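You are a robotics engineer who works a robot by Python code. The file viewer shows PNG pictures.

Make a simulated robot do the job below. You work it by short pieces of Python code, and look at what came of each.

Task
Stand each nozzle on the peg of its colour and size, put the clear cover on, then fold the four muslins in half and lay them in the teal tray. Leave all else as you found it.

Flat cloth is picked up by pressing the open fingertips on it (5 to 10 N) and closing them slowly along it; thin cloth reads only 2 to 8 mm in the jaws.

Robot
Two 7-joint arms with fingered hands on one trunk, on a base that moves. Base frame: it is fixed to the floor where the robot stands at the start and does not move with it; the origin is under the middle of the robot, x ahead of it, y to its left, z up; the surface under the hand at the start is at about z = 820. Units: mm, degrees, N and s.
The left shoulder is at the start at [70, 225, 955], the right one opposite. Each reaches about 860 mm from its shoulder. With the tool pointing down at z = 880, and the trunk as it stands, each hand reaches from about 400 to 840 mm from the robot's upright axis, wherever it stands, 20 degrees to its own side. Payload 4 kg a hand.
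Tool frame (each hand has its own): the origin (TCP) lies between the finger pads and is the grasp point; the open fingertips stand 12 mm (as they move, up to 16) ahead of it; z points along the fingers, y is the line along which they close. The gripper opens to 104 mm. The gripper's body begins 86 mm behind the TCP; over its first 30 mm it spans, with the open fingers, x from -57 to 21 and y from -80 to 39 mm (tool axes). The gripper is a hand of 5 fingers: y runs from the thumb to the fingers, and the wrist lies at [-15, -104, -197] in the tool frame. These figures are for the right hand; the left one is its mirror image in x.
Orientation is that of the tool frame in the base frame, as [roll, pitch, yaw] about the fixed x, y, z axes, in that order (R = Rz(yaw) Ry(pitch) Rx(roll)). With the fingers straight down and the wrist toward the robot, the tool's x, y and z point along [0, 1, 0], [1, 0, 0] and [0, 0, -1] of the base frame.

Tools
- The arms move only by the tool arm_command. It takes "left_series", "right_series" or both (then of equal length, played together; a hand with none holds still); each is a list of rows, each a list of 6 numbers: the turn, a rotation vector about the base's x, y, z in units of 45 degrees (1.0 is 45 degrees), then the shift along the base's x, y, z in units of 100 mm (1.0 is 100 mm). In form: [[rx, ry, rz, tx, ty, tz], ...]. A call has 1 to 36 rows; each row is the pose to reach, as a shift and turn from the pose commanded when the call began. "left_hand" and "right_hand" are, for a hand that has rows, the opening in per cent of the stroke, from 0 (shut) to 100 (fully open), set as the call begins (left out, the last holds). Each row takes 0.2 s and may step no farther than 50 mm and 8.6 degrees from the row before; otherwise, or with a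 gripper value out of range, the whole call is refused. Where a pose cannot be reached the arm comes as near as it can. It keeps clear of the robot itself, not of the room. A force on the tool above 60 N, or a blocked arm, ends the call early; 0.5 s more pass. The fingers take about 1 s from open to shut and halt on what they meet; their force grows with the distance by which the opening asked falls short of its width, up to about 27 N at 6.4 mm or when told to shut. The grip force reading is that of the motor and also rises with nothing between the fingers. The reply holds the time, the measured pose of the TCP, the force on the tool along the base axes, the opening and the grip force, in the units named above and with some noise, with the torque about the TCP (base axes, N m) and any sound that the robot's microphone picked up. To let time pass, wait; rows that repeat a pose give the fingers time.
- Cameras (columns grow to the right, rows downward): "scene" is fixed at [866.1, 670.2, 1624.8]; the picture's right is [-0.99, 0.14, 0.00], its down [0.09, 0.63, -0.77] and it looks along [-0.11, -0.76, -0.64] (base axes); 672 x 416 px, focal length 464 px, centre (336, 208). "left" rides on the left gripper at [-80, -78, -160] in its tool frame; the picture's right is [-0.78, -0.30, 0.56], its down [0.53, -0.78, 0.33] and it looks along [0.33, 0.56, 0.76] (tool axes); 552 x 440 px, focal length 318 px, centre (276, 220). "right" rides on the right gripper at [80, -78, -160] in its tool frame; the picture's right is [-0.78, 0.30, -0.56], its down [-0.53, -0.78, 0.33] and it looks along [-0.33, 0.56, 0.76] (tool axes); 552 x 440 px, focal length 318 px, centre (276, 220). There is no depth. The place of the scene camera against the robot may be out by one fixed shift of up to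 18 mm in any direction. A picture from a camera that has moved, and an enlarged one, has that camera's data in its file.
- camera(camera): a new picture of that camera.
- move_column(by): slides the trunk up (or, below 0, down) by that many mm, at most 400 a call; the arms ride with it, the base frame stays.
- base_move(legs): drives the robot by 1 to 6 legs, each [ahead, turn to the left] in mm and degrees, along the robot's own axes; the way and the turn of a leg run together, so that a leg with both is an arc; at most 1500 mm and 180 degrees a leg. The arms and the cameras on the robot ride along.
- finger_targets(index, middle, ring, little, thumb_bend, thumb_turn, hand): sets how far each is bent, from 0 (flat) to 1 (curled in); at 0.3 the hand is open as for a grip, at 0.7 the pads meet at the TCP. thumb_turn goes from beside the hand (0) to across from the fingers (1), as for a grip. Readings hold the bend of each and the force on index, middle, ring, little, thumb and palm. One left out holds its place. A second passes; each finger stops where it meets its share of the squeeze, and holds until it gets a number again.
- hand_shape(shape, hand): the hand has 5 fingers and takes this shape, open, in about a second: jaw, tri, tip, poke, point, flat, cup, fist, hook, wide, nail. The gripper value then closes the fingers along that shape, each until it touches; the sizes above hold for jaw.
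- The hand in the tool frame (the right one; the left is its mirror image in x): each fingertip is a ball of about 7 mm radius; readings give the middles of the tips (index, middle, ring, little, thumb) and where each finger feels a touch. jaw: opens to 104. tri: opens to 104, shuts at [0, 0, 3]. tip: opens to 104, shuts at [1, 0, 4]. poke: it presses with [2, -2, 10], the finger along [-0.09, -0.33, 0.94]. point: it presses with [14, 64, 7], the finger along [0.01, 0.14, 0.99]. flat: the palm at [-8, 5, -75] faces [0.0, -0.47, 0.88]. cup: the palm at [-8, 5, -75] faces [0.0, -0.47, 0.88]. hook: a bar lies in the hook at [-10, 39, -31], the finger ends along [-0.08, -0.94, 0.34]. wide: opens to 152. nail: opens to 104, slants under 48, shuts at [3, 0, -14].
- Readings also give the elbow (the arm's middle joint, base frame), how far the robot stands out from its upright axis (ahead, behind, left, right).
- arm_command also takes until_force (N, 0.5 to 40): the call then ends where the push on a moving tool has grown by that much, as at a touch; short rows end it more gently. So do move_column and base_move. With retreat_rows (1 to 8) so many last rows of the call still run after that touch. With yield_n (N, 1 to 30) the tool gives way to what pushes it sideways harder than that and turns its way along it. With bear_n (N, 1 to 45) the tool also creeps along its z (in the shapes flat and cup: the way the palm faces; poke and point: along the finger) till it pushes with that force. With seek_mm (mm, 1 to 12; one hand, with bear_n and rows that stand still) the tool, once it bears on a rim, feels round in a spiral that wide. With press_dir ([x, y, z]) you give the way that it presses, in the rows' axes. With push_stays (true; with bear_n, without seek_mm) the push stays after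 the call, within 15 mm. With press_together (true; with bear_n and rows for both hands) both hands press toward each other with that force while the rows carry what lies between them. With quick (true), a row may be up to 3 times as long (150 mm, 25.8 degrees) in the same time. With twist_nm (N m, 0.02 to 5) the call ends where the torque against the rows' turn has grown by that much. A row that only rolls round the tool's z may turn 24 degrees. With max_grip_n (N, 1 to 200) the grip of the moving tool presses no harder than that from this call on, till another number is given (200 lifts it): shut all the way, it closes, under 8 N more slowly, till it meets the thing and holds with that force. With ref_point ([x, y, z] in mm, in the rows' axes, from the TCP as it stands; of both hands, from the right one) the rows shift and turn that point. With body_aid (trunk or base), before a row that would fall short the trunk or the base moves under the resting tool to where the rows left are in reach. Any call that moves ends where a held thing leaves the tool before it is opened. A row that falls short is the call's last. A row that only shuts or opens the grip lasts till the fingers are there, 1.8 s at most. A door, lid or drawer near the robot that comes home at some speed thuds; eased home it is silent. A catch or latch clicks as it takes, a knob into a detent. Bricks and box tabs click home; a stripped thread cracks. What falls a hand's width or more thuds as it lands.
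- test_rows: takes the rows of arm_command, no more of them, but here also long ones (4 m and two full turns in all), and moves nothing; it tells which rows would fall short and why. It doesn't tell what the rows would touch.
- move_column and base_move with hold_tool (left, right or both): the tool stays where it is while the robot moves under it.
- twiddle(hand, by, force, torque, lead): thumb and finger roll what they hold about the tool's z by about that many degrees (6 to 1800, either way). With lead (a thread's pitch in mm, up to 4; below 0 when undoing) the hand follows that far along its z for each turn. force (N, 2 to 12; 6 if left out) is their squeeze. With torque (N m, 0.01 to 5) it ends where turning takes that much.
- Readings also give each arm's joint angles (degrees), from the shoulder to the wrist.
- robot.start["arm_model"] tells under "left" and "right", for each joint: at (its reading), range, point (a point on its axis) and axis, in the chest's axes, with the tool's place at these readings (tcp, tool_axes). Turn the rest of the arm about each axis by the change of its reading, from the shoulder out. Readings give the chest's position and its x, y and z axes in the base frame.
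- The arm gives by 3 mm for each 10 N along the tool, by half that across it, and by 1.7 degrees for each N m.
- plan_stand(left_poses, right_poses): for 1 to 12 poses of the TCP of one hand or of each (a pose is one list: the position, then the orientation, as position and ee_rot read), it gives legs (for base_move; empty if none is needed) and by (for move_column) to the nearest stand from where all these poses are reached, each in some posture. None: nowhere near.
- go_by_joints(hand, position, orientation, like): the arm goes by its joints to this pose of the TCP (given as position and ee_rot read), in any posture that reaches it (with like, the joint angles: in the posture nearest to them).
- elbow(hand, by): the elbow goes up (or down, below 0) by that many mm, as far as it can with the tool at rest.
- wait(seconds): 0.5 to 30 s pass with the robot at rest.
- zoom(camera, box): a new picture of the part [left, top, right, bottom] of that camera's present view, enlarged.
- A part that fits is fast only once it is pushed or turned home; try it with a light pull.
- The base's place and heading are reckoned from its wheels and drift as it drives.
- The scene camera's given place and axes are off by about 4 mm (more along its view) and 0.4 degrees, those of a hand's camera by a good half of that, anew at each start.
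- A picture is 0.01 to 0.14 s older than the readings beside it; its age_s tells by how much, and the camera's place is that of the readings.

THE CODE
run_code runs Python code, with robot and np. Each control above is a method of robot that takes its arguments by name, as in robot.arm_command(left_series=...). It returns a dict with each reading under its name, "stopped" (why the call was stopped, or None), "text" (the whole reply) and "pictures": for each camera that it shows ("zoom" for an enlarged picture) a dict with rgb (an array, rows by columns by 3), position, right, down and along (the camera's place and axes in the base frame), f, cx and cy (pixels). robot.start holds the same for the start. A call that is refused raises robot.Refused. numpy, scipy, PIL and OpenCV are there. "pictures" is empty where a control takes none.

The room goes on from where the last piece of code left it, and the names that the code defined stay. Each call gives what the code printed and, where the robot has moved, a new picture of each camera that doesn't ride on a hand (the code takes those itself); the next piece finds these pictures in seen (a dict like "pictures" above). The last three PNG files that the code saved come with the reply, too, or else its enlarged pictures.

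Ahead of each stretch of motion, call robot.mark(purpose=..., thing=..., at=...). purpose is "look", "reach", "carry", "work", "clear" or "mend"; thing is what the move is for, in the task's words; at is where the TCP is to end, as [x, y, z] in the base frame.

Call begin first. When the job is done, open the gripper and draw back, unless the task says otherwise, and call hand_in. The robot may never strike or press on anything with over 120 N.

Request:
begin()

```text
The code runs in /workdir/runs/start0.
clock: 0.0
left_position: [445.1, 295.7, 1006.3]
left_ee_rot: [179.9, 0.0, 90.0]
left_ft_force: [0.4, -0.6, -1.0]
left_ft_torque: [0.02, -0.01, -0.02]
left_opening: 103.8
left_grip_force: 0.1
left_shape: jaw
left_bend: [0.3, 0.3, 0.3, 0.3, 0.3, 0.97]
left_finger forces: [0.0, 0.1, 0.0, 0.0, 0.0, 0.0]
left_fingertips: [[-5.8, 58.3, 3.2], [11.0, 59.3, 3.9], [28.3, 60.0, 0.0], [43.3, 56.8, -19.1], [-0.7, -58.8, 1.4]]
left_joint angles: [91.3, 58.8, -38.3, 115.0, 81.4, -115.2, 46.1]
left_elbow: [252.0, 498.3, 977.0]
right_position: [492.6, -126.8, 1062.1]
right_ee_rot: [179.9, 0.1, 90.0]
right_ft_force: [-0.5, -0.6, 0.0]
right_ft_torque: [0.0, -0.01, -0.01]
right_opening: 103.5
right_grip_force: 0.0
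right_shape: jaw
right_bend: [0.3, 0.3, 0.3, 0.3, 0.3, 0.97]
right_finger forces: [0.0, 0.1, 0.1, 0.0, 0.0, 0.1]
right_fingertips: [[5.9, 57.9, 2.9], [-11.0, 59.5, 4.3], [-27.7, 58.9, 0.3], [-42.9, 56.9, -18.3], [0.6, -59.4, 1.3]]
right_joint angles: [109.8, 30.5, -57.2, 98.4, 77.6, -115.2, 60.8]
right_elbow: [344.3, -377.2, 1065.0]
trunk travel left (down, up): [-450.0, 490.0]
robot x, y, heading: [-2.4, -3.3, 0.1]
stands out: [569.0, 270.0, 581.0, 456.0]
chest position: [0.2, -0.1, 955.3]
chest axes: [[1.0, 0.0, -0.0002], [0.0, 1.0, -0.0001], [0.0002, 0.0001, 1.0]]
at 0 s; pictures: scene
```

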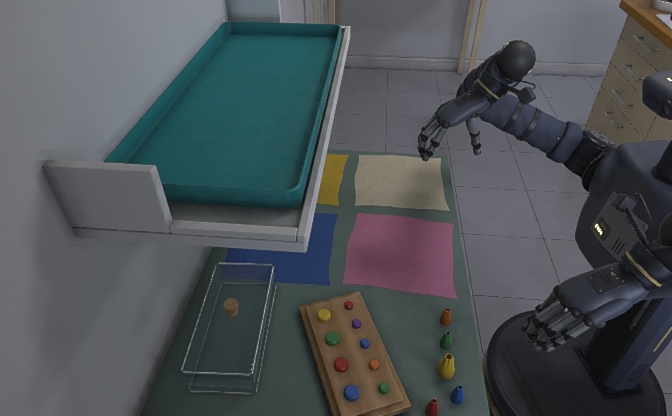

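```python
from PIL import Image
import json
print(robot.start.keys())
print(robot.start['arm_model'])
def save(p,name,scale=1):
    im=Image.fromarray(np.asarray(p['rgb']).astype(np.uint8))
    if scale!=1: im=im.resize((int(im.width*scale),int(im.height*scale)),Image.LANCZOS)
    im.save(name)
L0=robot.camera(camera='left')['pictures']['left']
R0=robot.camera(camera='right')['pictures']['right']
S0=robot.camera(camera='scene')['pictures']['scene']
for p in (L0,R0,S0): print({k:v for k,v in p.items() if k!='rgb'})
save(L0,'L0.png',2);save(R0,'R0.png',2);save(S0,'S0.png',2)
```

```text
dict_keys(['stopped', 'text', 'clock', 'left_position', 'left_ee_rot', 'left_ft_force', 'left_ft_torque', 'left_opening', 'left_grip_force', 'left_shape', 'left_bend', 'left_finger forces', 'left_fingertips', 'left_joint angles', 'left_elbow', 'right_position', 'right_ee_rot', 'right_ft_force', 'right_ft_torque', 'right_opening', 'right_grip_force', 'right_shape', 'right_bend', 'right_finger forces', 'right_fingertips', 'right_joint angles', 'right_elbow', 'trunk travel left (down, up)', 'robot x, y, heading', 'stands out', 'chest position', 'chest axes', 'pictures', 'arm_model'])
{'left': {'at': [91.31, 58.81, -38.28, 115.0, 81.42, -115.17, 46.11], 'range': [[-66.0, 170.0], [-23.0, 147.0], [-147.0, 147.0], [2.0, 144.0], [-164.0, 164.0], [-115.0, 115.0], [-172.0, 172.0]], 'point': [[69.8, 154.9, 0.1], [69.8, 224.9, 0.1], [121.1, 309.6, 1.3], [250.9, 500.8, 20.0], [289.0, 448.9, 98.1], [340.6, 311.3, 249.3], [373.7, 311.3, 205.3]], 'axis': [[0.0, -1.0, -0.0001], [-0.023, -0.0001, 0.9997], [-0.5178, -0.8554, -0.012], [0.6855, -0.4065, -0.604], [-0.245, 0.6524, -0.7172], [-0.5756, -0.6931, -0.4339], [-0.6019, 0.0, 0.7986]], 'slides': [False, False, False, False, False, False, False], 'tcp': [445.1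, 296.4, 52.0], 'tool_axes': [[0.0001, 1.0, 0.0001], [1.0, -0.0001, 0.0001], [0.0001, 0.0001, -1.0]]}, 'right': {'at': [109.82, 30.54, -57.17, 98.41, 77.6, -115.17, 60.81], 'range': [[-66.0, 170.0], [-23.0, 147.0], [-147.0, 147.0], [2.0, 144.0], [-164.0, 164.0], [-115.0, 115.0], [-172.0, 172.0]], 'point': [[69.8, -155.1, 0.1], [69.8, -225.1, 0.1], [150.1, -275.4, 29.0], [341.6, -378.3, 109.6], [367.9, -307.8, 177.3], [388.3, -141.3, 304.9], [421.4, -141.3, 261.0]], 'axis': [[0.0, -1.0, -0.0001], [0.3393, 0.0001, -0.9407], [0.8102, -0.5081, 0.2922], [-0.5442, -0.4671, 0.6969], [0.0969, 0.7902, 0.6052], [0.697, -0.4879, 0.5255], [0.6018, -0.0003, -0.7986]], 'slides': [False, False, False, False, False, False, False], 'tcp': [492.7, -126.3, 107.6], 'tool_axes': [[0.0003, 1.0, -0.0001], [1.0, -0.0003, 0.0], [0.0, -0.0001, -1.0]]}}
{'position': array([ 367.6,  215.7, 1166.8]), 'right': array([-0.2966, -0.7766, -0.5558]), 'down': array([-0.7769,  0.5347, -0.3325]), 'along': array([ 0.5554,  0.3331, -0.762 ]), 'f': 317.8, 'cx': 276.0, 'cy': 220.0, 'age_s': 0.023}
{'position': array([ 416.1,  -46.8, 1221.6]), 'right': array([ 0.2955, -0.7766,  0.5563]), 'down': array([-0.7768, -0.5343, -0.3334]), 'along': array([ 0.5562, -0.3337, -0.7612]), 'f': 317.8, 'cx': 276.0, 'cy': 220.0, 'age_s': 0.022}
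{'position': array([ 866.1,  670.2, 1624.8]), 'right': array([-0.9897,  0.1431,  0.    ]), 'down': array([ 0.0913,  0.6312, -0.7702]), 'along': array([-0.1102, -0.7623, -0.6378]), 'f': 464.0, 'cx': 336.0, 'cy': 208.0, 'age_s': 0.021}
at 0 s; pictures: L0.png, R0.png, S0.png
```

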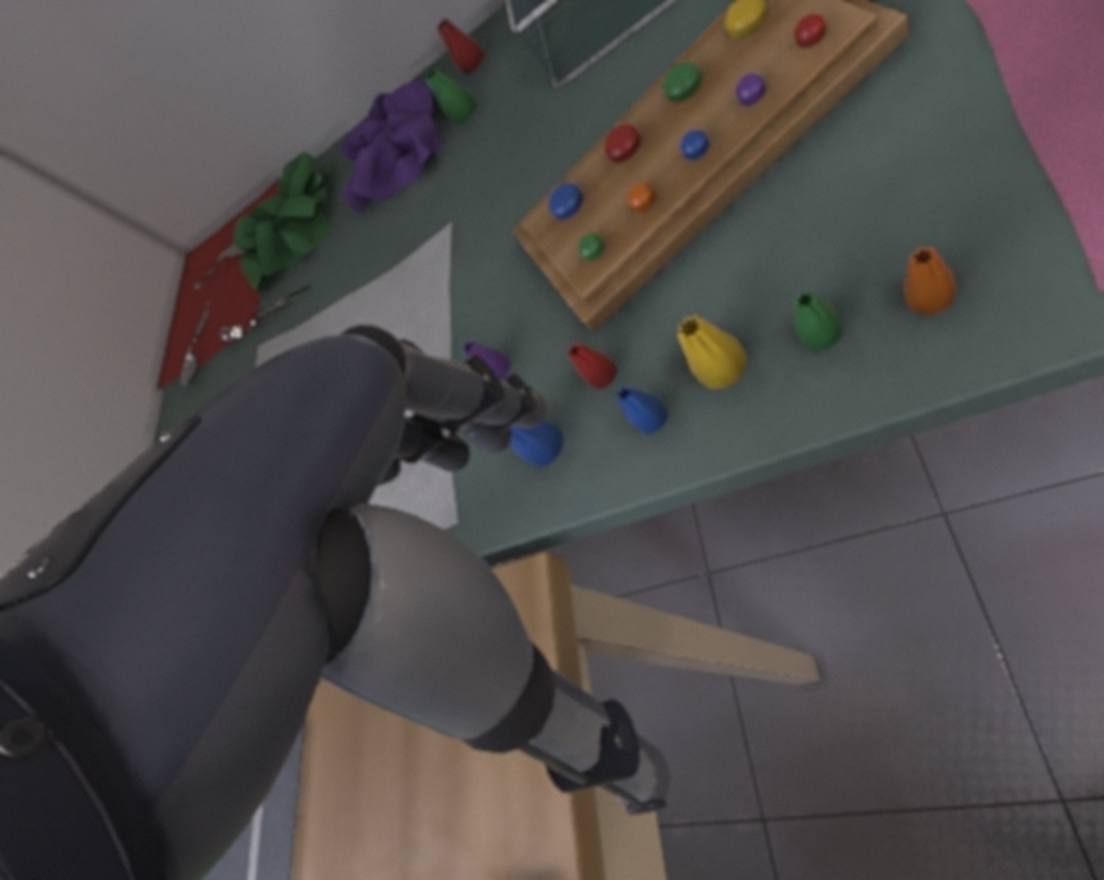

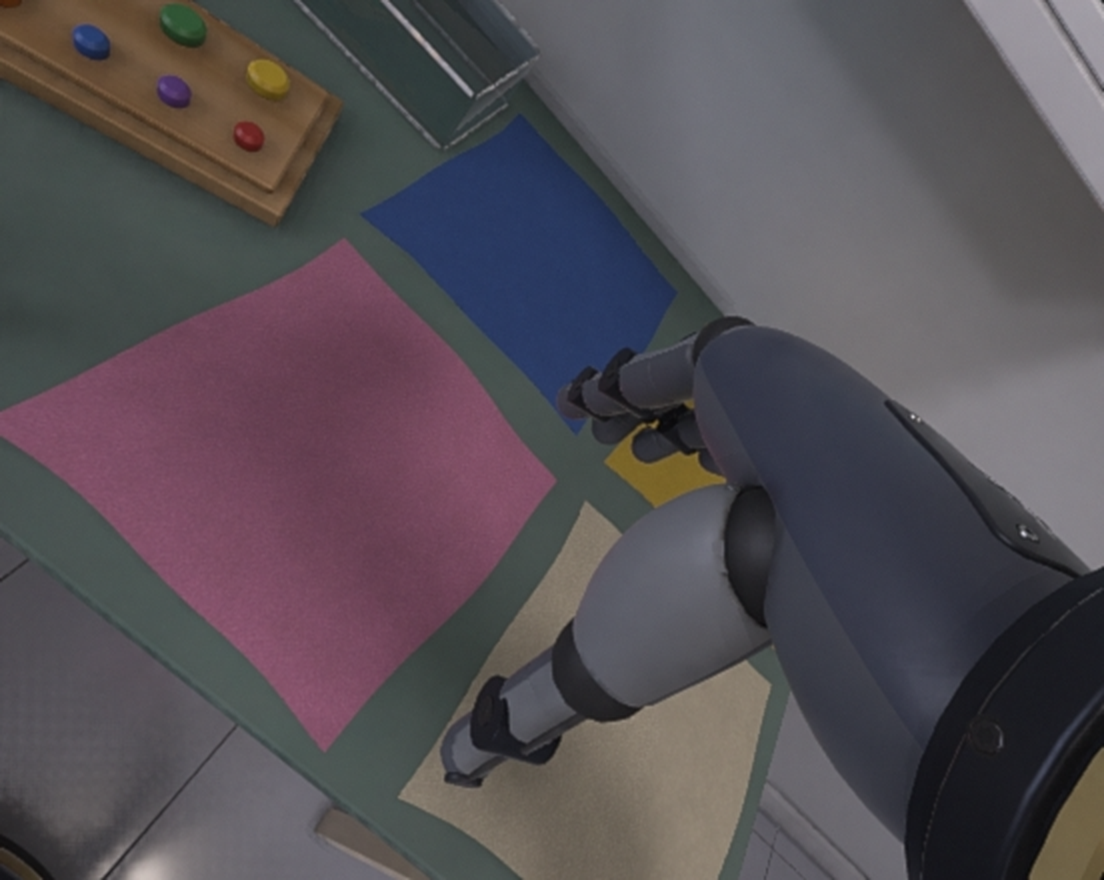

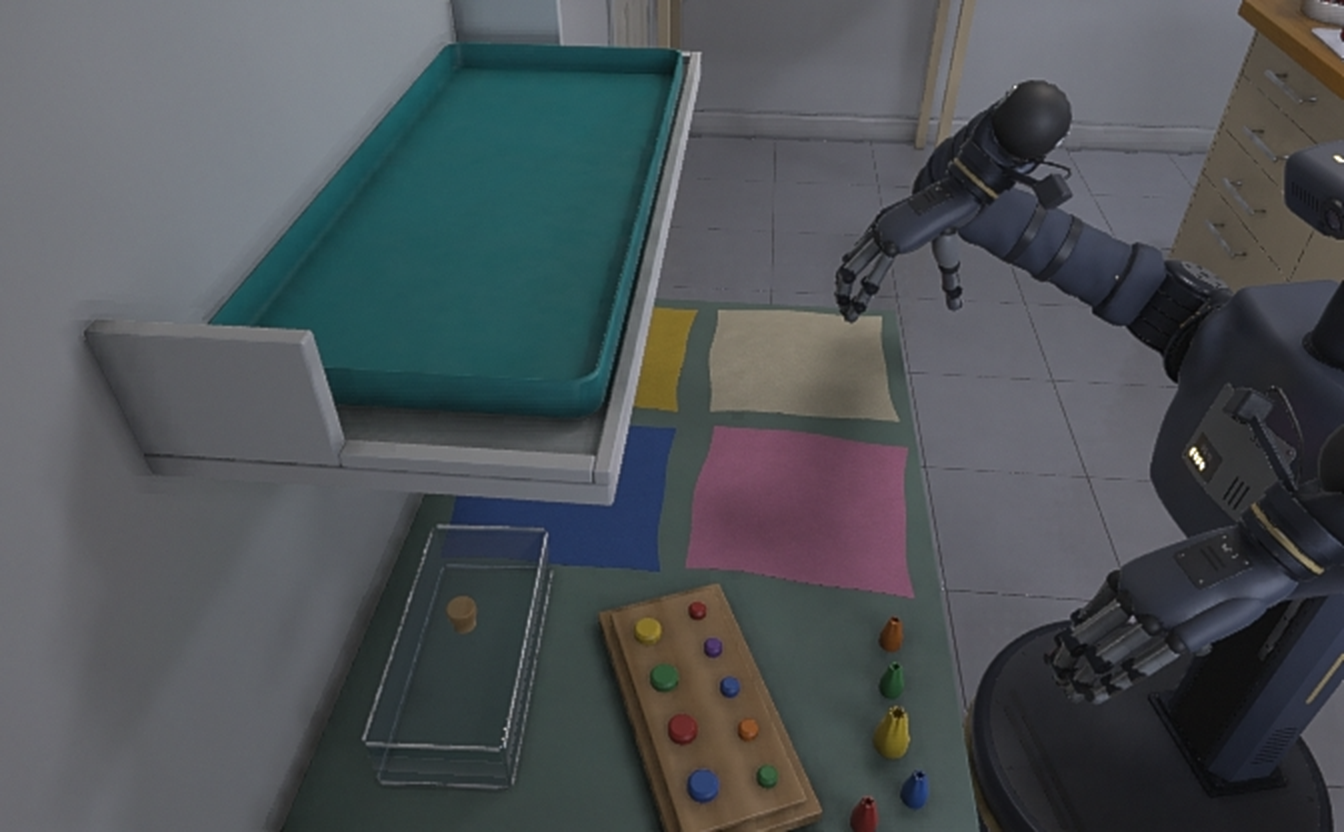

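```python
def Z(cam,box,name=None):
    p=robot.zoom(camera=cam,box=list(box))['pictures']['zoom']
    if name: save(p,name)
    return p
ZL1=Z('left',[220,110,500,250],'a.png')
print({k:(v if k!='rgb' else v.shape) for k,v in ZL1.items()})
ZL2=Z('left',[240,0,470,180],'b.png')
ZL3=Z('left',[150,0,310,128],'c.png')
```

```text
{'position': array([ 367.6,  215.7, 1166.8]), 'right': array([-0.2966, -0.7766, -0.5558]), 'down': array([-0.7769,  0.5347, -0.3325]), 'along': array([ 0.5554,  0.3331, -0.762 ]), 'f': 626.6, 'cx': 110.4, 'cy': 298.9, 'age_s': 0.023, 'rgb': (440, 552, 3)}
at 0 s; pictures: a.png, b.png, c.png
```

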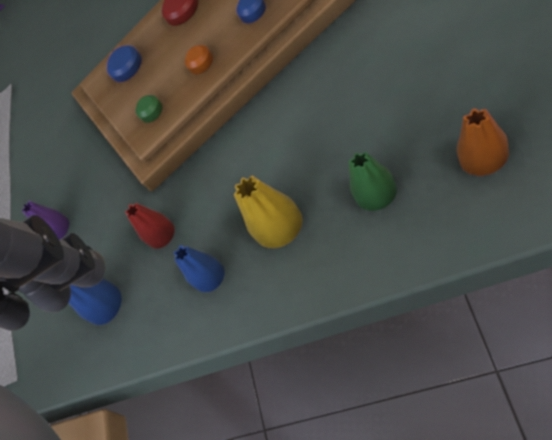

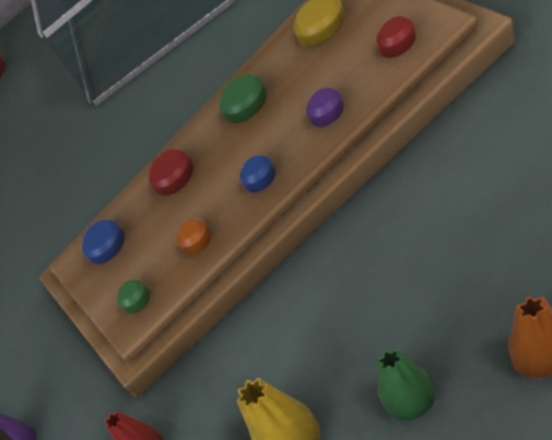

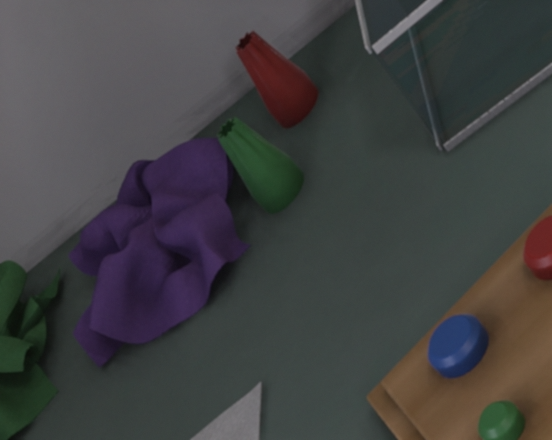

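```python
ZS1=Z('scene',[290,285,490,416],'a.png')
ZS2=Z('scene',[150,250,330,400],'b.png')
ZS3=Z('scene',[200,130,480,310],'c.png')
for p in (ZS1,ZS2,ZS3): print({k:(v if k!='rgb' else v.shape) for k,v in p.items() if k in('f','cx','cy','rgb')})
save(ZS1,'a.png',2);save(ZS2,'b.png',2);save(ZS3,'c.png',2)
```

```text
{'f': 1473.5, 'cx': 164.5, 'cy': -244.5, 'rgb': (416, 672, 3)}
{'f': 1286.9, 'cx': 602.2, 'cy': -116.5, 'rgb': (416, 672, 3)}
{'f': 1072.4, 'cx': 326.8, 'cy': 180.3, 'rgb': (416, 672, 3)}
at 0 s; pictures: a.png, b.png, c.png
```

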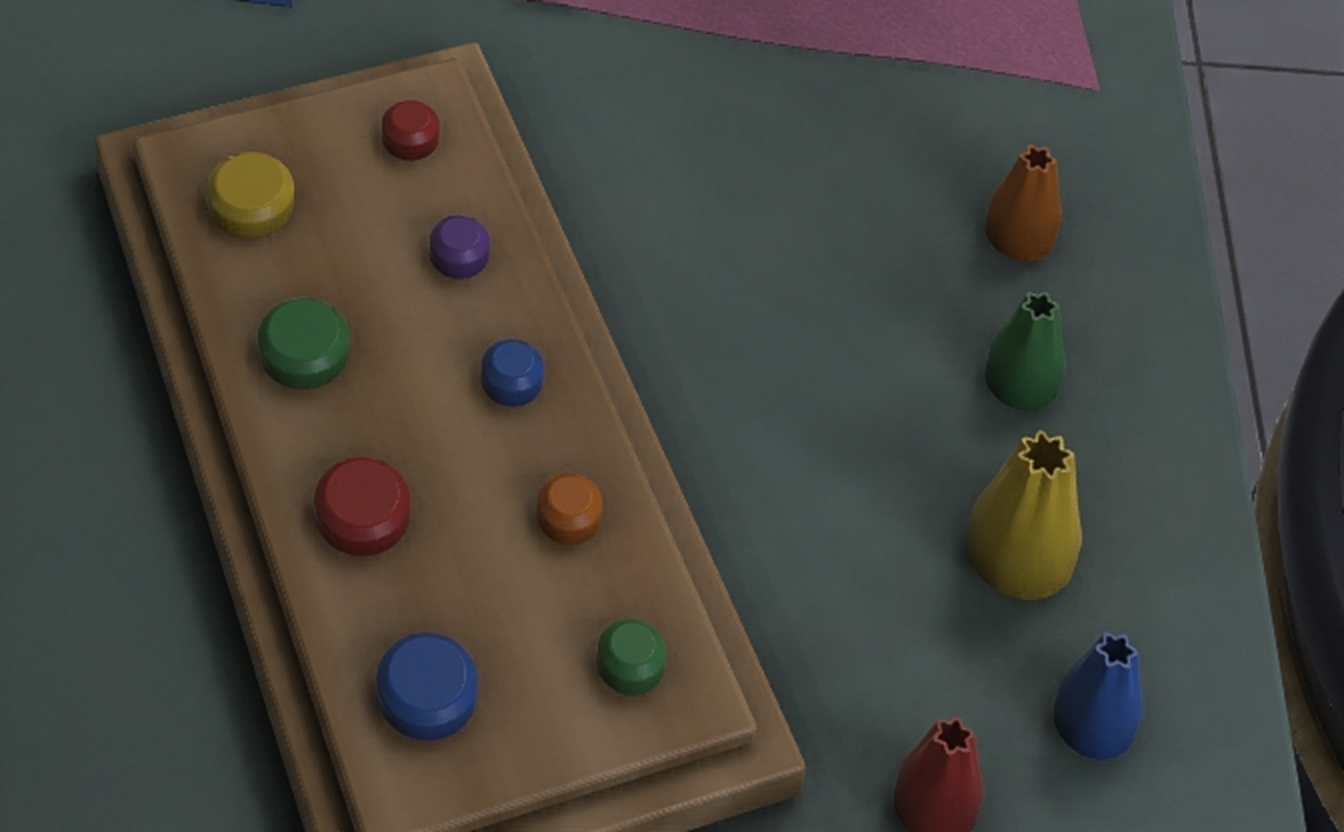

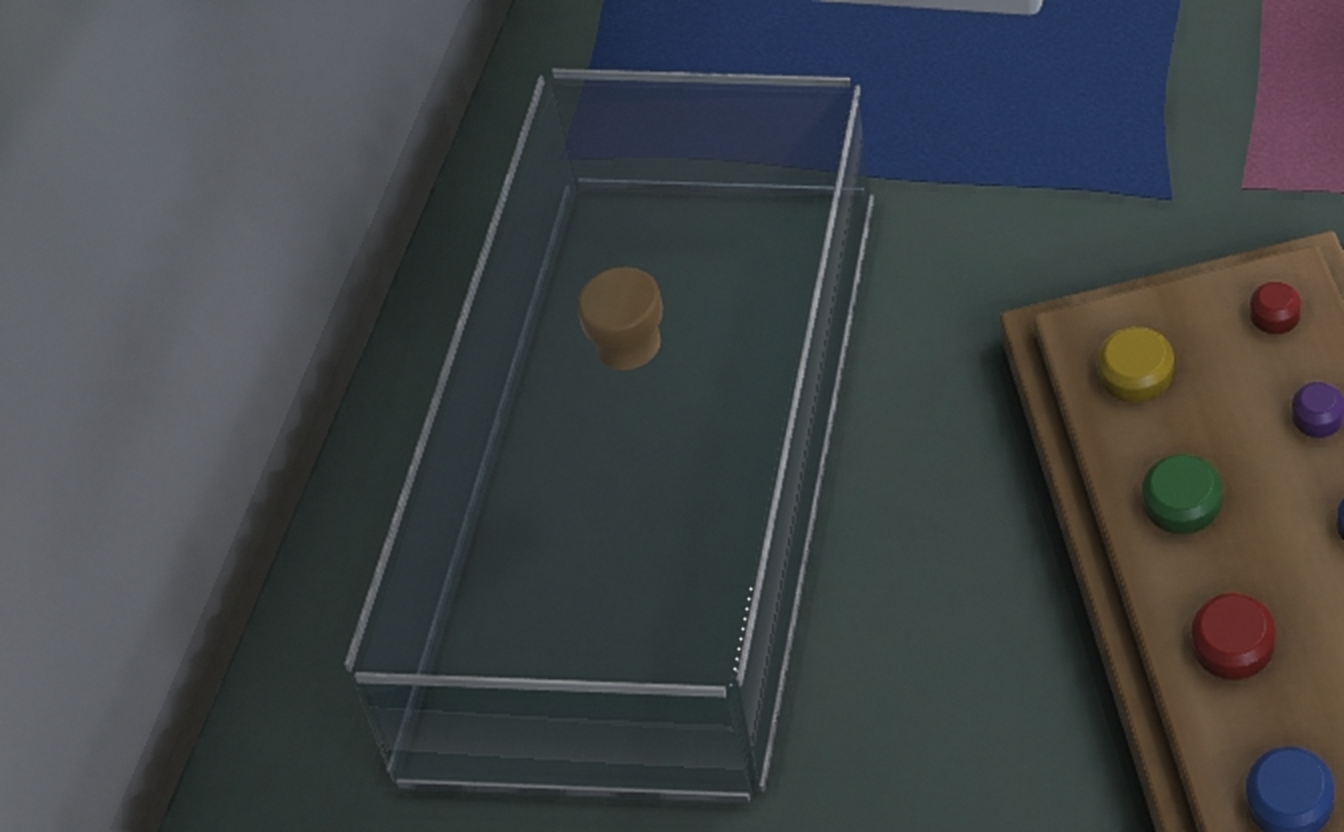

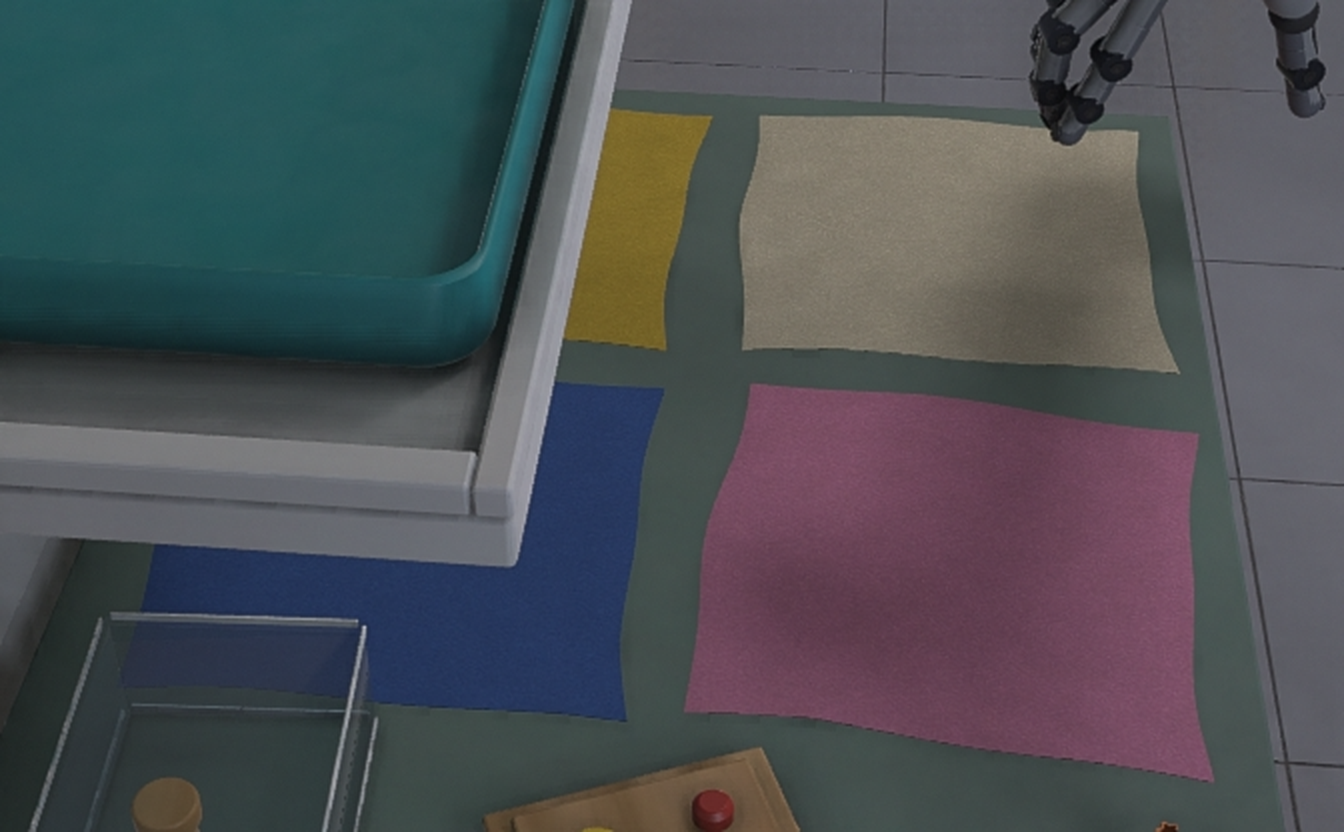

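```python
import cv2
from scipy.spatial.transform import Rotation as Rot
from scipy.optimize import least_squares
def ray(p,u,v):
    d=np.array(p['along'])+np.array(p['right'])*(u-p['cx'])/p['f']+np.array(p['down'])*(v-p['cy'])/p['f']
    return np.array(p['position'],float),d/np.linalg.norm(d)
def onz(p,u,v,z):
    o,d=ray(p,u,v); return o+d*(z-o[2])/d[2]
def proj(p,X):
    X=np.asarray(X,float)-np.array(p['position']); z=X@np.array(p['along'])
    return np.stack([p['cx']+p['f']*(X@np.array(p['right']))/z,p['cy']+p['f']*(X@np.array(p['down']))/z],-1)
def tri(obs):
    A=np.zeros((3,3));b=np.zeros(3);rs=[]
    for p,u,v in obs:
        o,d=ray(p,u,v);M=np.eye(3)-np.outer(d,d);A+=M;b+=M@o;rs.append((o,M))
    X=np.linalg.solve(A,b)
    return X,[round(float(np.linalg.norm(M@(X-o))),1) for o,M in rs]
np.set_printoptions(precision=1,suppress=True,linewidth=160)
pts={
'boardNR_top':[(L0,906/2,16/2),(R0,276/2,207/2),(ZS1,478/2,44/2)],
'boardNL_top':[(ZL2,136,381),(ZS1,803/2,768/2)],
'boardFR_top':[(R0,342/2,103/2),(ZS1,98/2,137/2)],
'pY':[(ZL2,320,17),(R0,268/2,76/2),(ZS1,251/2,183/2)],
'pG':[(ZL2,242,95),(R0,184/2,22/2),(ZS1,303/2,331/2)],
'pR':[(ZL2,170,168),(ZS1,362/2,493/2)],
'pB':[(ZL2,101,239),(ZS1,427/2,673/2)],
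'pr':[(ZL2,396,33),(R0,248/2,134/2),(ZS1,411/2,118/2)],
'pp':[(ZL2,324,103),(R0,173/2,89/2),(ZS1,460/2,234/2)],
'pb':[(ZL2,256,170),(R0,90/2,39/2),(ZS1,513/2,359/2)],
'po':[(ZL2,192,233),(ZS1,571/2,496/2)],
'pg':[(ZL2,131,294),(ZS1,633/2,644/2)],
'no':[(ZL1,476,117),(ZS1,1038/2,158/2)],
'ng':[(ZL1,359,160),(ZS1,1040/2,305/2)],
'nY':[(ZL1,247,187),(ZS1,1046/2,454/2)],
'nb':[(ZL1,181,254),(ZS1,1116/2,650/2)],
'nr':[(ZL1,132,210),(ZS1,953/2,735/2)],
'pinkNL':[(L0,1103/2,290/2),(ZS3,1213/2,780/2)],
'pinkFL':[(R0,345/2,239/2),(ZS3,686/2,711/2)],
'pinkFR':[(R0,556/2,481/2),(ZS3,751/2,384/2)],
'pinkNR':[(R0,325/2,751/2),(ZS3,1198/2,434/2)],
'blueNL':[(R0,361/2,214/2),(ZS3,626/2,720/2)],
'blueNR':[(R0,578/2,433/2),(ZS3,664/2,389/2)],
'yelNL':[(R0,605/2,461/2),(ZS3,666/2,350/2)],
'creamFL':[(R0,586/2,501/2),(ZS3,743/2,350/2)],
'creamNL':[(R0,399/2,797/2),(ZS3,1179/2,373/2)],
'creamFR':[(R0,771/2,684/2),(ZS3,760/2,116/2)],
'covNLb':[(ZL3,443,149),(ZS2,757/2,797/2)],
'covNLt':[(ZL3,371,54),(ZS2,734/2,690/2)],
'covNRb':[(R0,441/2,149/2),(ZS2,871/2,190/2)],
}
for k,o in pts.items(): print(k,*tri(o))
```

```text
boardNR_top [720.1  36.3 844.8] [7.0, 2.2, 7.7]
boardNL_top [676.8 292.4 839.5] [4.5, 4.5]
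boardFR_top [850.3  52.1 843.6] [5.1, 5.1]
pY [804.2  94.1 857.7] [7.1, 1.9, 8.8]
pG [795.4 150.5 857.6] [7.6, 1.3, 8.3]
pR [786.  207.4 859.1] [7.6, 7.6]
pB [776.1 264.8 859.4] [7.9, 7.9]
pr [749.6  76.3 858. ] [7.3, 2.1, 9.1]
pp [741.9 123.1 858.2] [7.6, 1.7, 8.7]
pb [734.  169.9 858.5] [8.0, 1.4, 8.4]
po [726.2 217.6 860.1] [7.7, 7.7]
pg [718.1 264.6 860.1] [7.7, 7.7]
no [556.5 125.3 867. ] [7.5, 7.5]
ng [573.4 178.6 867.7] [7.4, 7.4]
nY [592.2 234.1 879.4] [6.9, 6.9]
nb [588.2 287.9 867.8] [6.9, 6.9]
nr [640.  304.8 867.4] [6.7, 6.7]
pinkNL [511.4  72.6 829.3] [8.0, 8.0]
pinkFL [749.3  -8.1 831.4] [4.2, 4.2]
pinkFR [ 675.1 -238.8  833. ] [6.5, 6.5]
pinkNR [ 442.4 -156.   843.3] [3.2, 3.2]
blueNL [778.7  -6.2 831.6] [4.4, 4.4]
blueNR [ 725.5 -241.6  834. ] [5.4, 5.4]
yelNL [ 719.  -275.7  833.1] [6.2, 6.2]
creamFL [ 674.6 -269.9  833. ] [6.1, 6.1]
creamNL [ 436.  -205.4  844.4] [3.9, 3.9]
creamFR [ 621.7 -507.8  832.7] [7.7, 7.7]
covNLb [946.4 227.8 829.3] [6.5, 6.5]
covNLt [946.5 228.3 892.9] [7.3, 7.3]
covNRb [897.2 -24.6 832.8] [5.9, 5.9]
at 0 s; pictures: none, as the robot has not moved
```

```python
ZS4=Z('scene',[400,100,512,170]);save(ZS4,'a.png',2)
ZS5=Z('scene',[500,295,612,365]);save(ZS5,'b.png',2)
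def pose(r,h):
    return np.array(r[h+'_position'],float),Rot.from_euler('xyz',r[h+'_ee_rot'],degrees=True).as_matrix()
def tips(r,h):
    t,Rm=pose(r,h); return t+np.array(r[h+'_fingertips'])@Rm.T
print(proj(ZS4,tips(robot.start,'right'))*2)
print(proj(ZS5,tips(robot.start,'left'))*2)
print(proj(L0,tips(robot.start,'left'))*2)
print(proj(R0,tips(robot.start,'right'))*2)
ZR1=Z('right',[400,0,552,130]);save(ZR1,'c.png',2)
```

```text
[[345.7 772.1]
 [309.1 727.4]
 [288.9 659.1]
 [288.1 529. ]
 [955.2 697.9]]
[[ 369.6  527.1]
 [ 421.   641.2]
 [ 488.4  742. ]
 [ 615.9  758. ]
 [1220.4  444.8]]
[[532.3 407.7]
 [497.3 431.8]
 [455.2 452. ]
 [389.6 464.5]
 [642.9 764.2]]
[[571.9 409.5]
 [606.6 433.2]
 [647.1 455.3]
 [713.  465.9]
 [460.6 772. ]]
at 0 s; pictures: a.png, b.png, c.png
```

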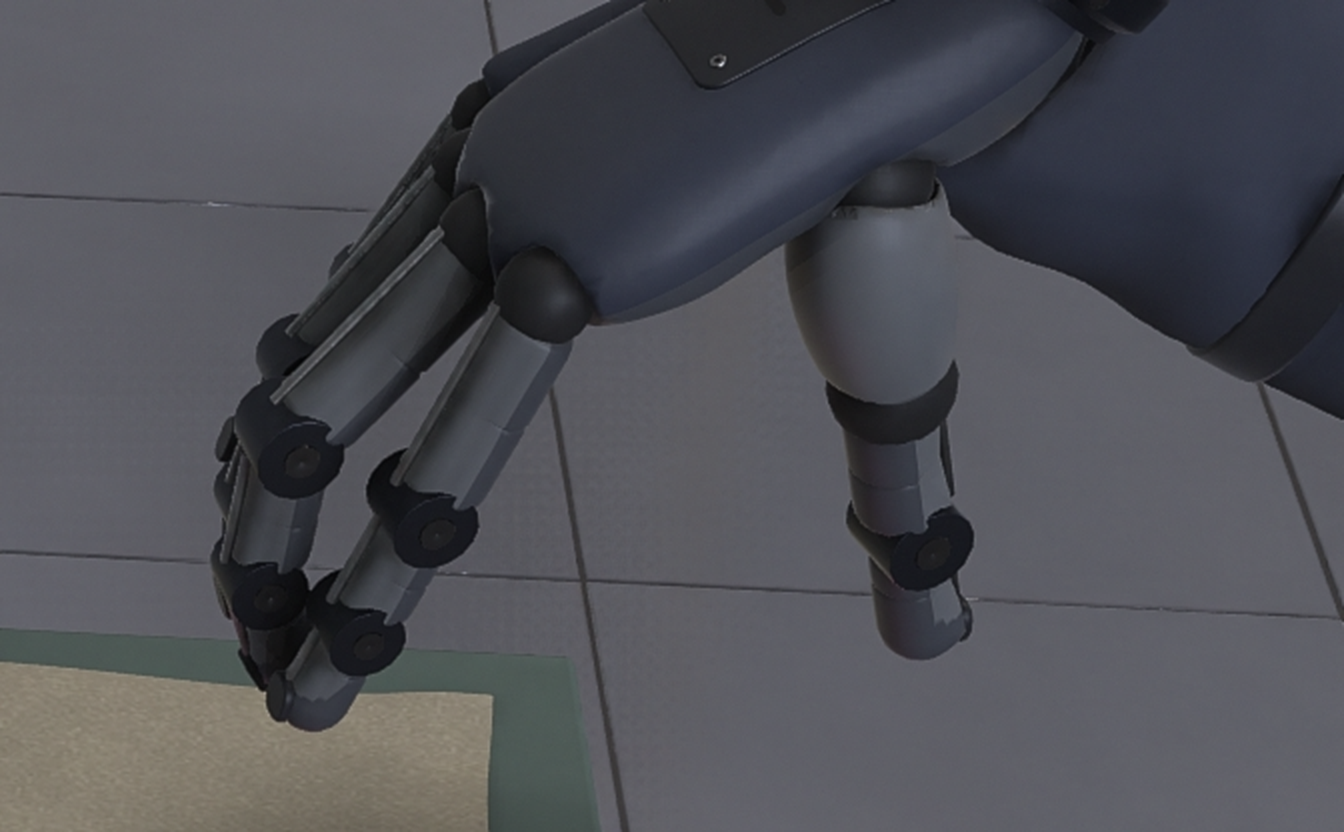

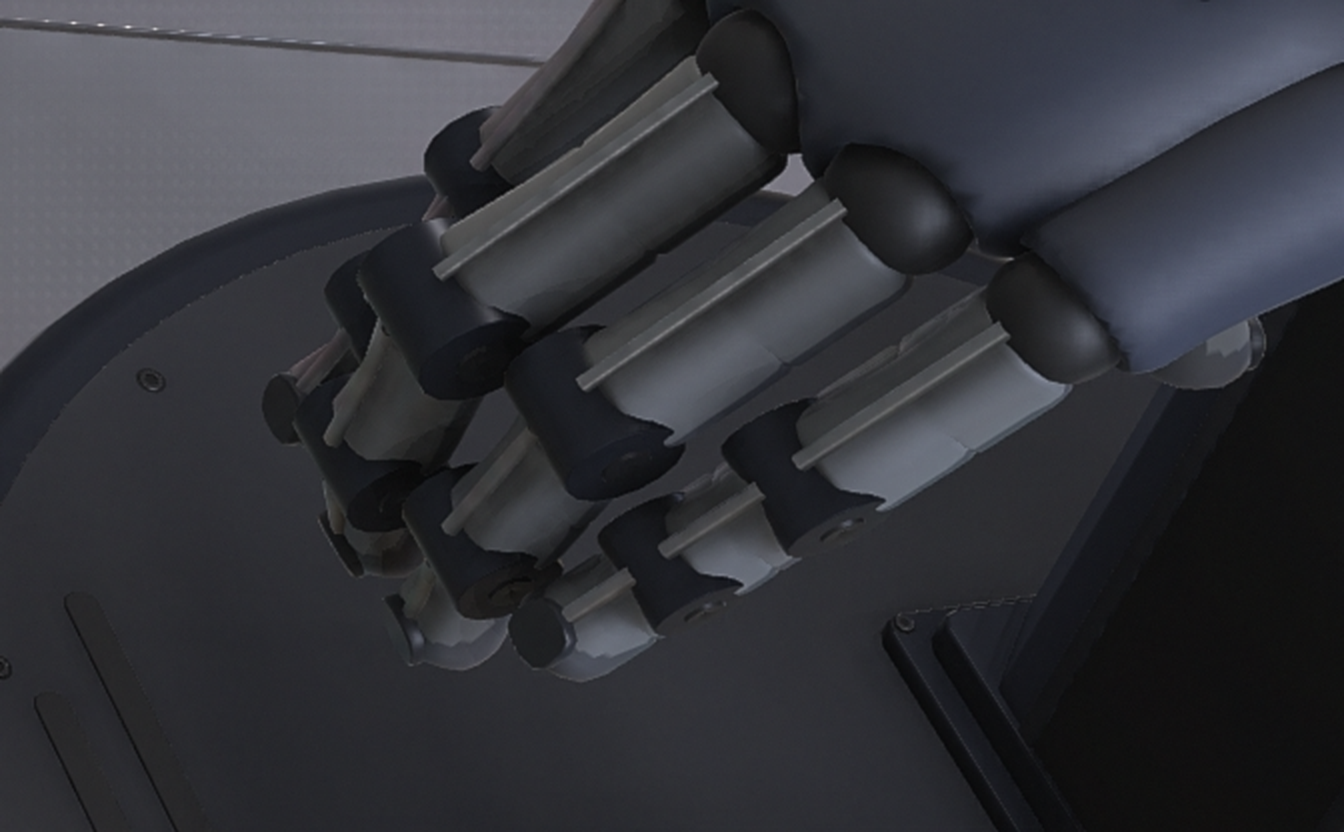

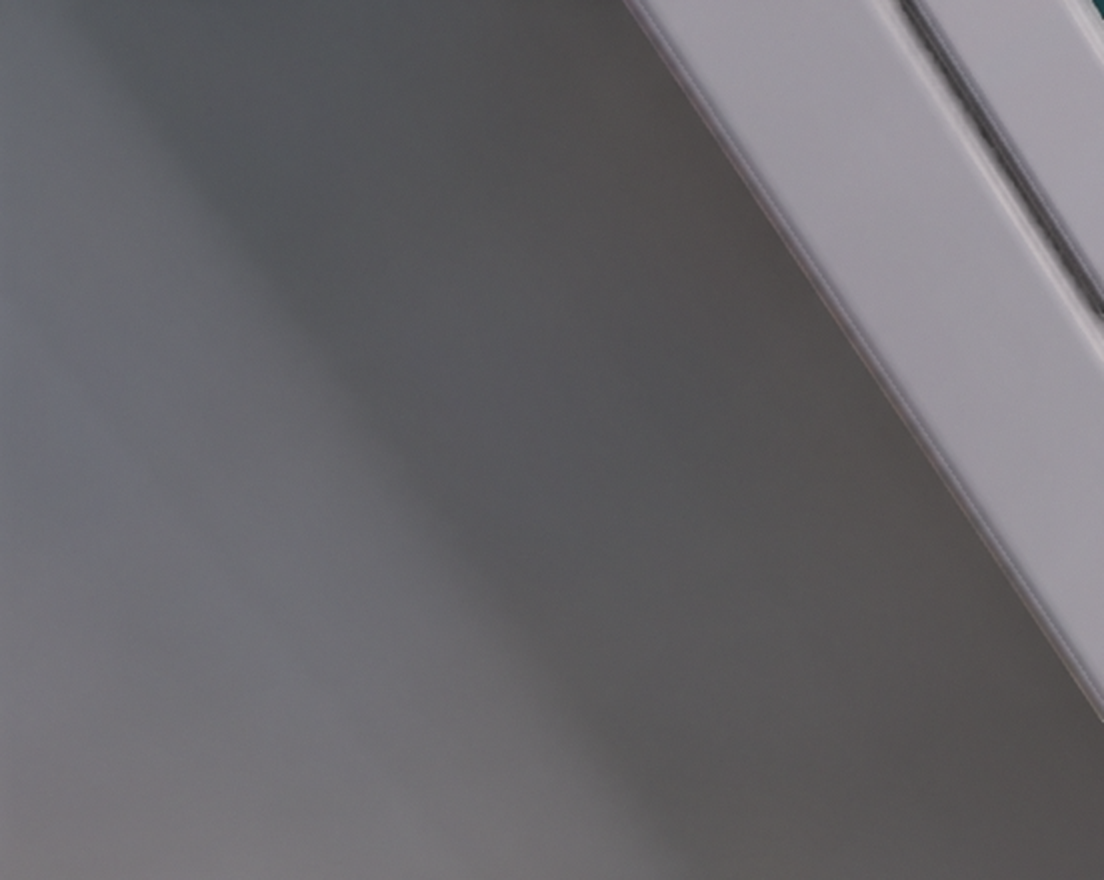

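```python
for p in (L0,ZL1,ZL2,ZL3): p['cam']='left'
for p in (R0,ZR1): p['cam']='right'
for p in (S0,ZS1,ZS2,ZS3,ZS4,ZS5): p['cam']='scene'
def Z(cam,box,name=None,sc=2):
    p=robot.zoom(camera=cam,box=[float(b) for b in box])['pictures']['zoom'];p['cam']=cam
    if name: save(p,name,sc)
    return p
def C(cam,name=None,sc=2):
    p=robot.camera(camera=cam)['pictures'][cam];p['cam']=cam
    if name: save(p,name,sc)
    return p
CAL={'scene':np.zeros(6),'left':np.zeros(6),'right':np.zeros(6)}
def cor(p,cal=None):
    c=(cal or CAL)[p['cam']]
    A=np.array([p['right'],p['down'],p['along']],float).T
    U,_,Vt=np.linalg.svd(A);A=U@Vt
    A2=A@Rot.from_rotvec(np.radians(c[3:])).as_matrix()
    q=dict(p);q['position']=np.array(p['position'])+A@c[:3];q['right'],q['down'],q['along']=A2.T
    return q
tr=tips(robot.start,'right');tl=tips(robot.start,'left')
known=[(ZS4,315/2,693/2,tr[0]),(ZS4,918/2,617/2,tr[4]),(ZS5,1200/2,335/2,tl[4]),(ZS5,460/2,618/2,tl[2]),(ZS5,380/2,525/2,tl[1])]
names=list(pts)
flat=[k for k in names if k[:4] in('pink','blue','yelN','crea')]
pegs=[k for k in names if len(k)==2 and k[0]=='p']
def perr(q,u,v,X):
    d=(X-q['position'])@q['along']; return (proj(q,X)-[u,v])*d/q['f']
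def res(x):
    cal={'scene':x[:6],'left':x[6:12],'right':x[12:18]};zt,zp=x[18:20];P=x[20:].reshape(-1,3);r=[]
    for k,X in zip(names,P):
        for p,u,v in pts[k]: r+=list(perr(cor(p,cal),u,v,X)/(0.6 if len(k)==2 else 1.2))
        if k in flat: r.append((X[2]-zt)/0.7)
        if k in pegs: r.append((X[2]-zp)/0.2)
    for p,u,v,X in known: r+=list(perr(cor(p,cal),u,v,X)/1.0)
    r+=list(x[:3]/12)+list(x[3:6]/0.3)+list(x[6:9]/1.5)+list(x[9:12]/0.2)+list(x[12:15]/1.5)+list(x[15:18]/0.2)
    return np.array(r)
x0=np.r_[np.zeros(18),820,850,np.array([tri(pts[k])[0] for k in names]).ravel()]
s=least_squares(res,x0)
print(np.round(s.x[:20],2).tolist(),s.cost,len(s.fun))
CAL={'scene':s.x[:6],'left':s.x[6:12],'right':s.x[12:18]}
for k in names: print(k,*tri([(cor(p),u,v) for p,u,v in pts[k]]))
for p,u,v,X in known: print(perr(cor(p),u,v,X))
```

```text
[6.04, 14.61, 1.47, 0.04, -0.03, 0.21, 0.85, -0.76, 0.76, 0.12, 0.08, -0.06, -0.52, 0.65, -3.14, -0.1, -0.19, 0.06, 823.48, 854.35] 29.229940052419035 179
boardNR_top [719.4  40.4 840.8] [2.5, 2.2, 1.2]
boardNL_top [678.2 297.2 833.1] [2.5, 2.5]
boardFR_top [849.7  58.7 836.7] [0.1, 0.1]
pY [803.3  98.2 854.3] [0.6, 0.5, 0.2]
pG [795.  154.8 854. ] [0.3, 0.4, 0.2]
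pR [785.6 211.8 854.4] [0.0, 0.0]
pB [776.4 269.3 854.5] [0.4, 0.4]
pr [748.9  80.5 854.2] [0.2, 0.5, 0.4]
pp [741.5 127.5 854.3] [0.4, 0.4, 0.3]
pb [734.  174.6 854.5] [0.5, 0.3, 0.4]
po [726.4 222.  854.8] [0.2, 0.2]
pg [718.8 269.2 854.5] [0.4, 0.4]
no [556.6 129.2 860.1] [0.4, 0.4]
ng [574.1 182.6 860.3] [0.1, 0.1]
nY [593.4 238.7 872. ] [0.3, 0.3]
nb [589.9 293.  859.9] [0.3, 0.3]
nr [641.6 309.9 860.6] [0.1, 0.1]
pinkNL [511.2  76.  821.8] [0.0, 0.0]
pinkFL [748.8  -2.2 822.8] [0.9, 0.9]
pinkFR [ 673.3 -236.5  822.8] [0.5, 0.5]
pinkNR [ 437.2 -157.3  824. ] [0.5, 0.5]
blueNL [778.2  -0.2 823.5] [0.8, 0.8]
blueNR [ 723.7 -238.6  824.9] [0.6, 0.6]
yelNL [ 717.  -273.1  824. ] [0.1, 0.1]
creamFL [ 672.6 -267.8  822.9] [0.0, 0.0]
creamNL [ 430.2 -209.   824.2] [0.4, 0.4]
creamFR [ 618.  -505.8  824.3] [1.1, 1.1]
covNLb [945.1 231.8 825.6] [1.1, 1.1]
covNLt [944.7 232.5 889.1] [0.4, 0.4]
covNRb [896.2 -19.  825.9] [0.4, 0.4]
[-0.  -0.5]
[ 1.4 -0.4]
[-1.2 -0.6]
[-0.5  1. ]
[1.1 0.3]
at 0 s; pictures: none, as the robot has not moved
```

```python
def plane(p,a,b):
    q=cor(p);o,d1=ray(q,*a);_,d2=ray(q,*b);n=np.cross(d1,d2);n/=np.linalg.norm(n);return n,n@o
def hit(p,u,v,pl):
    o,d=ray(cor(p),u,v);n,c=pl;return o+d*(c-n@o)/(n@d)
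def OZ(p,u,v,z): return onz(cor(p),u,v,z)
pl=plane(ZR1,(625/2,0),(1104/2,720/2))
print('shelf lower edge',hit(S0,613/2,503/2,pl),hit(S0,701/2,75/2,pl))
pl2=plane(ZR1,(897/2,0),(1104/2,312/2))
print('shelf board top',hit(ZS3,508/2,518/2,pl2))
pl3=plane(ZR1,(1075/2,0),(1104/2,42/2))
print('lip top',hit(ZS3,512/2,490/2,pl3))
zt=822.5
print('table edge',OZ(S0,896/2,311/2,zt),OZ(S0,975/2,800/2,zt),OZ(L0,480/2,555/2,zt),OZ(L0,1104/2,355/2,zt),OZ(R0,0,530/2,zt),OZ(R0,440/2,870/2,zt))
print('table right edge',OZ(S0,896/2,311/2,zt),OZ(S0,660/2,300/2,zt))
print('wall',OZ(ZS2,513/2,0,zt),OZ(ZS2,160/2,830/2,zt),OZ(R0,520/2,80/2,zt),OZ(R0,720/2,310/2,zt),OZ(ZL3,350,12,zt),OZ(ZL3,30,270,zt),OZ(L0,187/2,253/2,zt))
print('R',OZ(ZL3,246,40,872),'G',OZ(ZL3,228,128,872),'p',OZ(ZL1,28,207,860),'B base',OZ(ZL1,96,297,zt+5))
ZS6=Z('scene',[20,120,360,260],'a.png')
ZS7=Z('scene',[180,0,380,100],'b.png')
```

```text
shelf lower edge [ 838.2  245.2 1180.8] [ 645.7 -536.6 1177.5]
shelf board top [ 839.8  240.4 1193.6]
lip top [ 837.7  231.7 1196. ]
table edge [ 346.  -466.9  822.5] [536.4 303.9 822.5] [571.7 448.  822.5] [483.8  95.7 822.5] [471.5  37.7 822.5] [ 404.5 -250.7  822.5]
table right edge [ 346.  -466.9  822.5] [ 702.4 -552.7  822.5]
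wall [1045.5 -153.9  822.5] [1135.3  214.4  822.5] [1065.   -39.7  822.5] [ 991.4 -358.7  822.5] [1143.1  233.5  822.5] [1220.2  535.4  822.5] [1319.   832.1  822.5]
R [1102.5  290.1  872. ] G [1037.9  322.5  872. ] p [707.6 384.5 860. ] B base [624.3 371.9 827.5]
at 0 s; pictures: a.png, b.png
```

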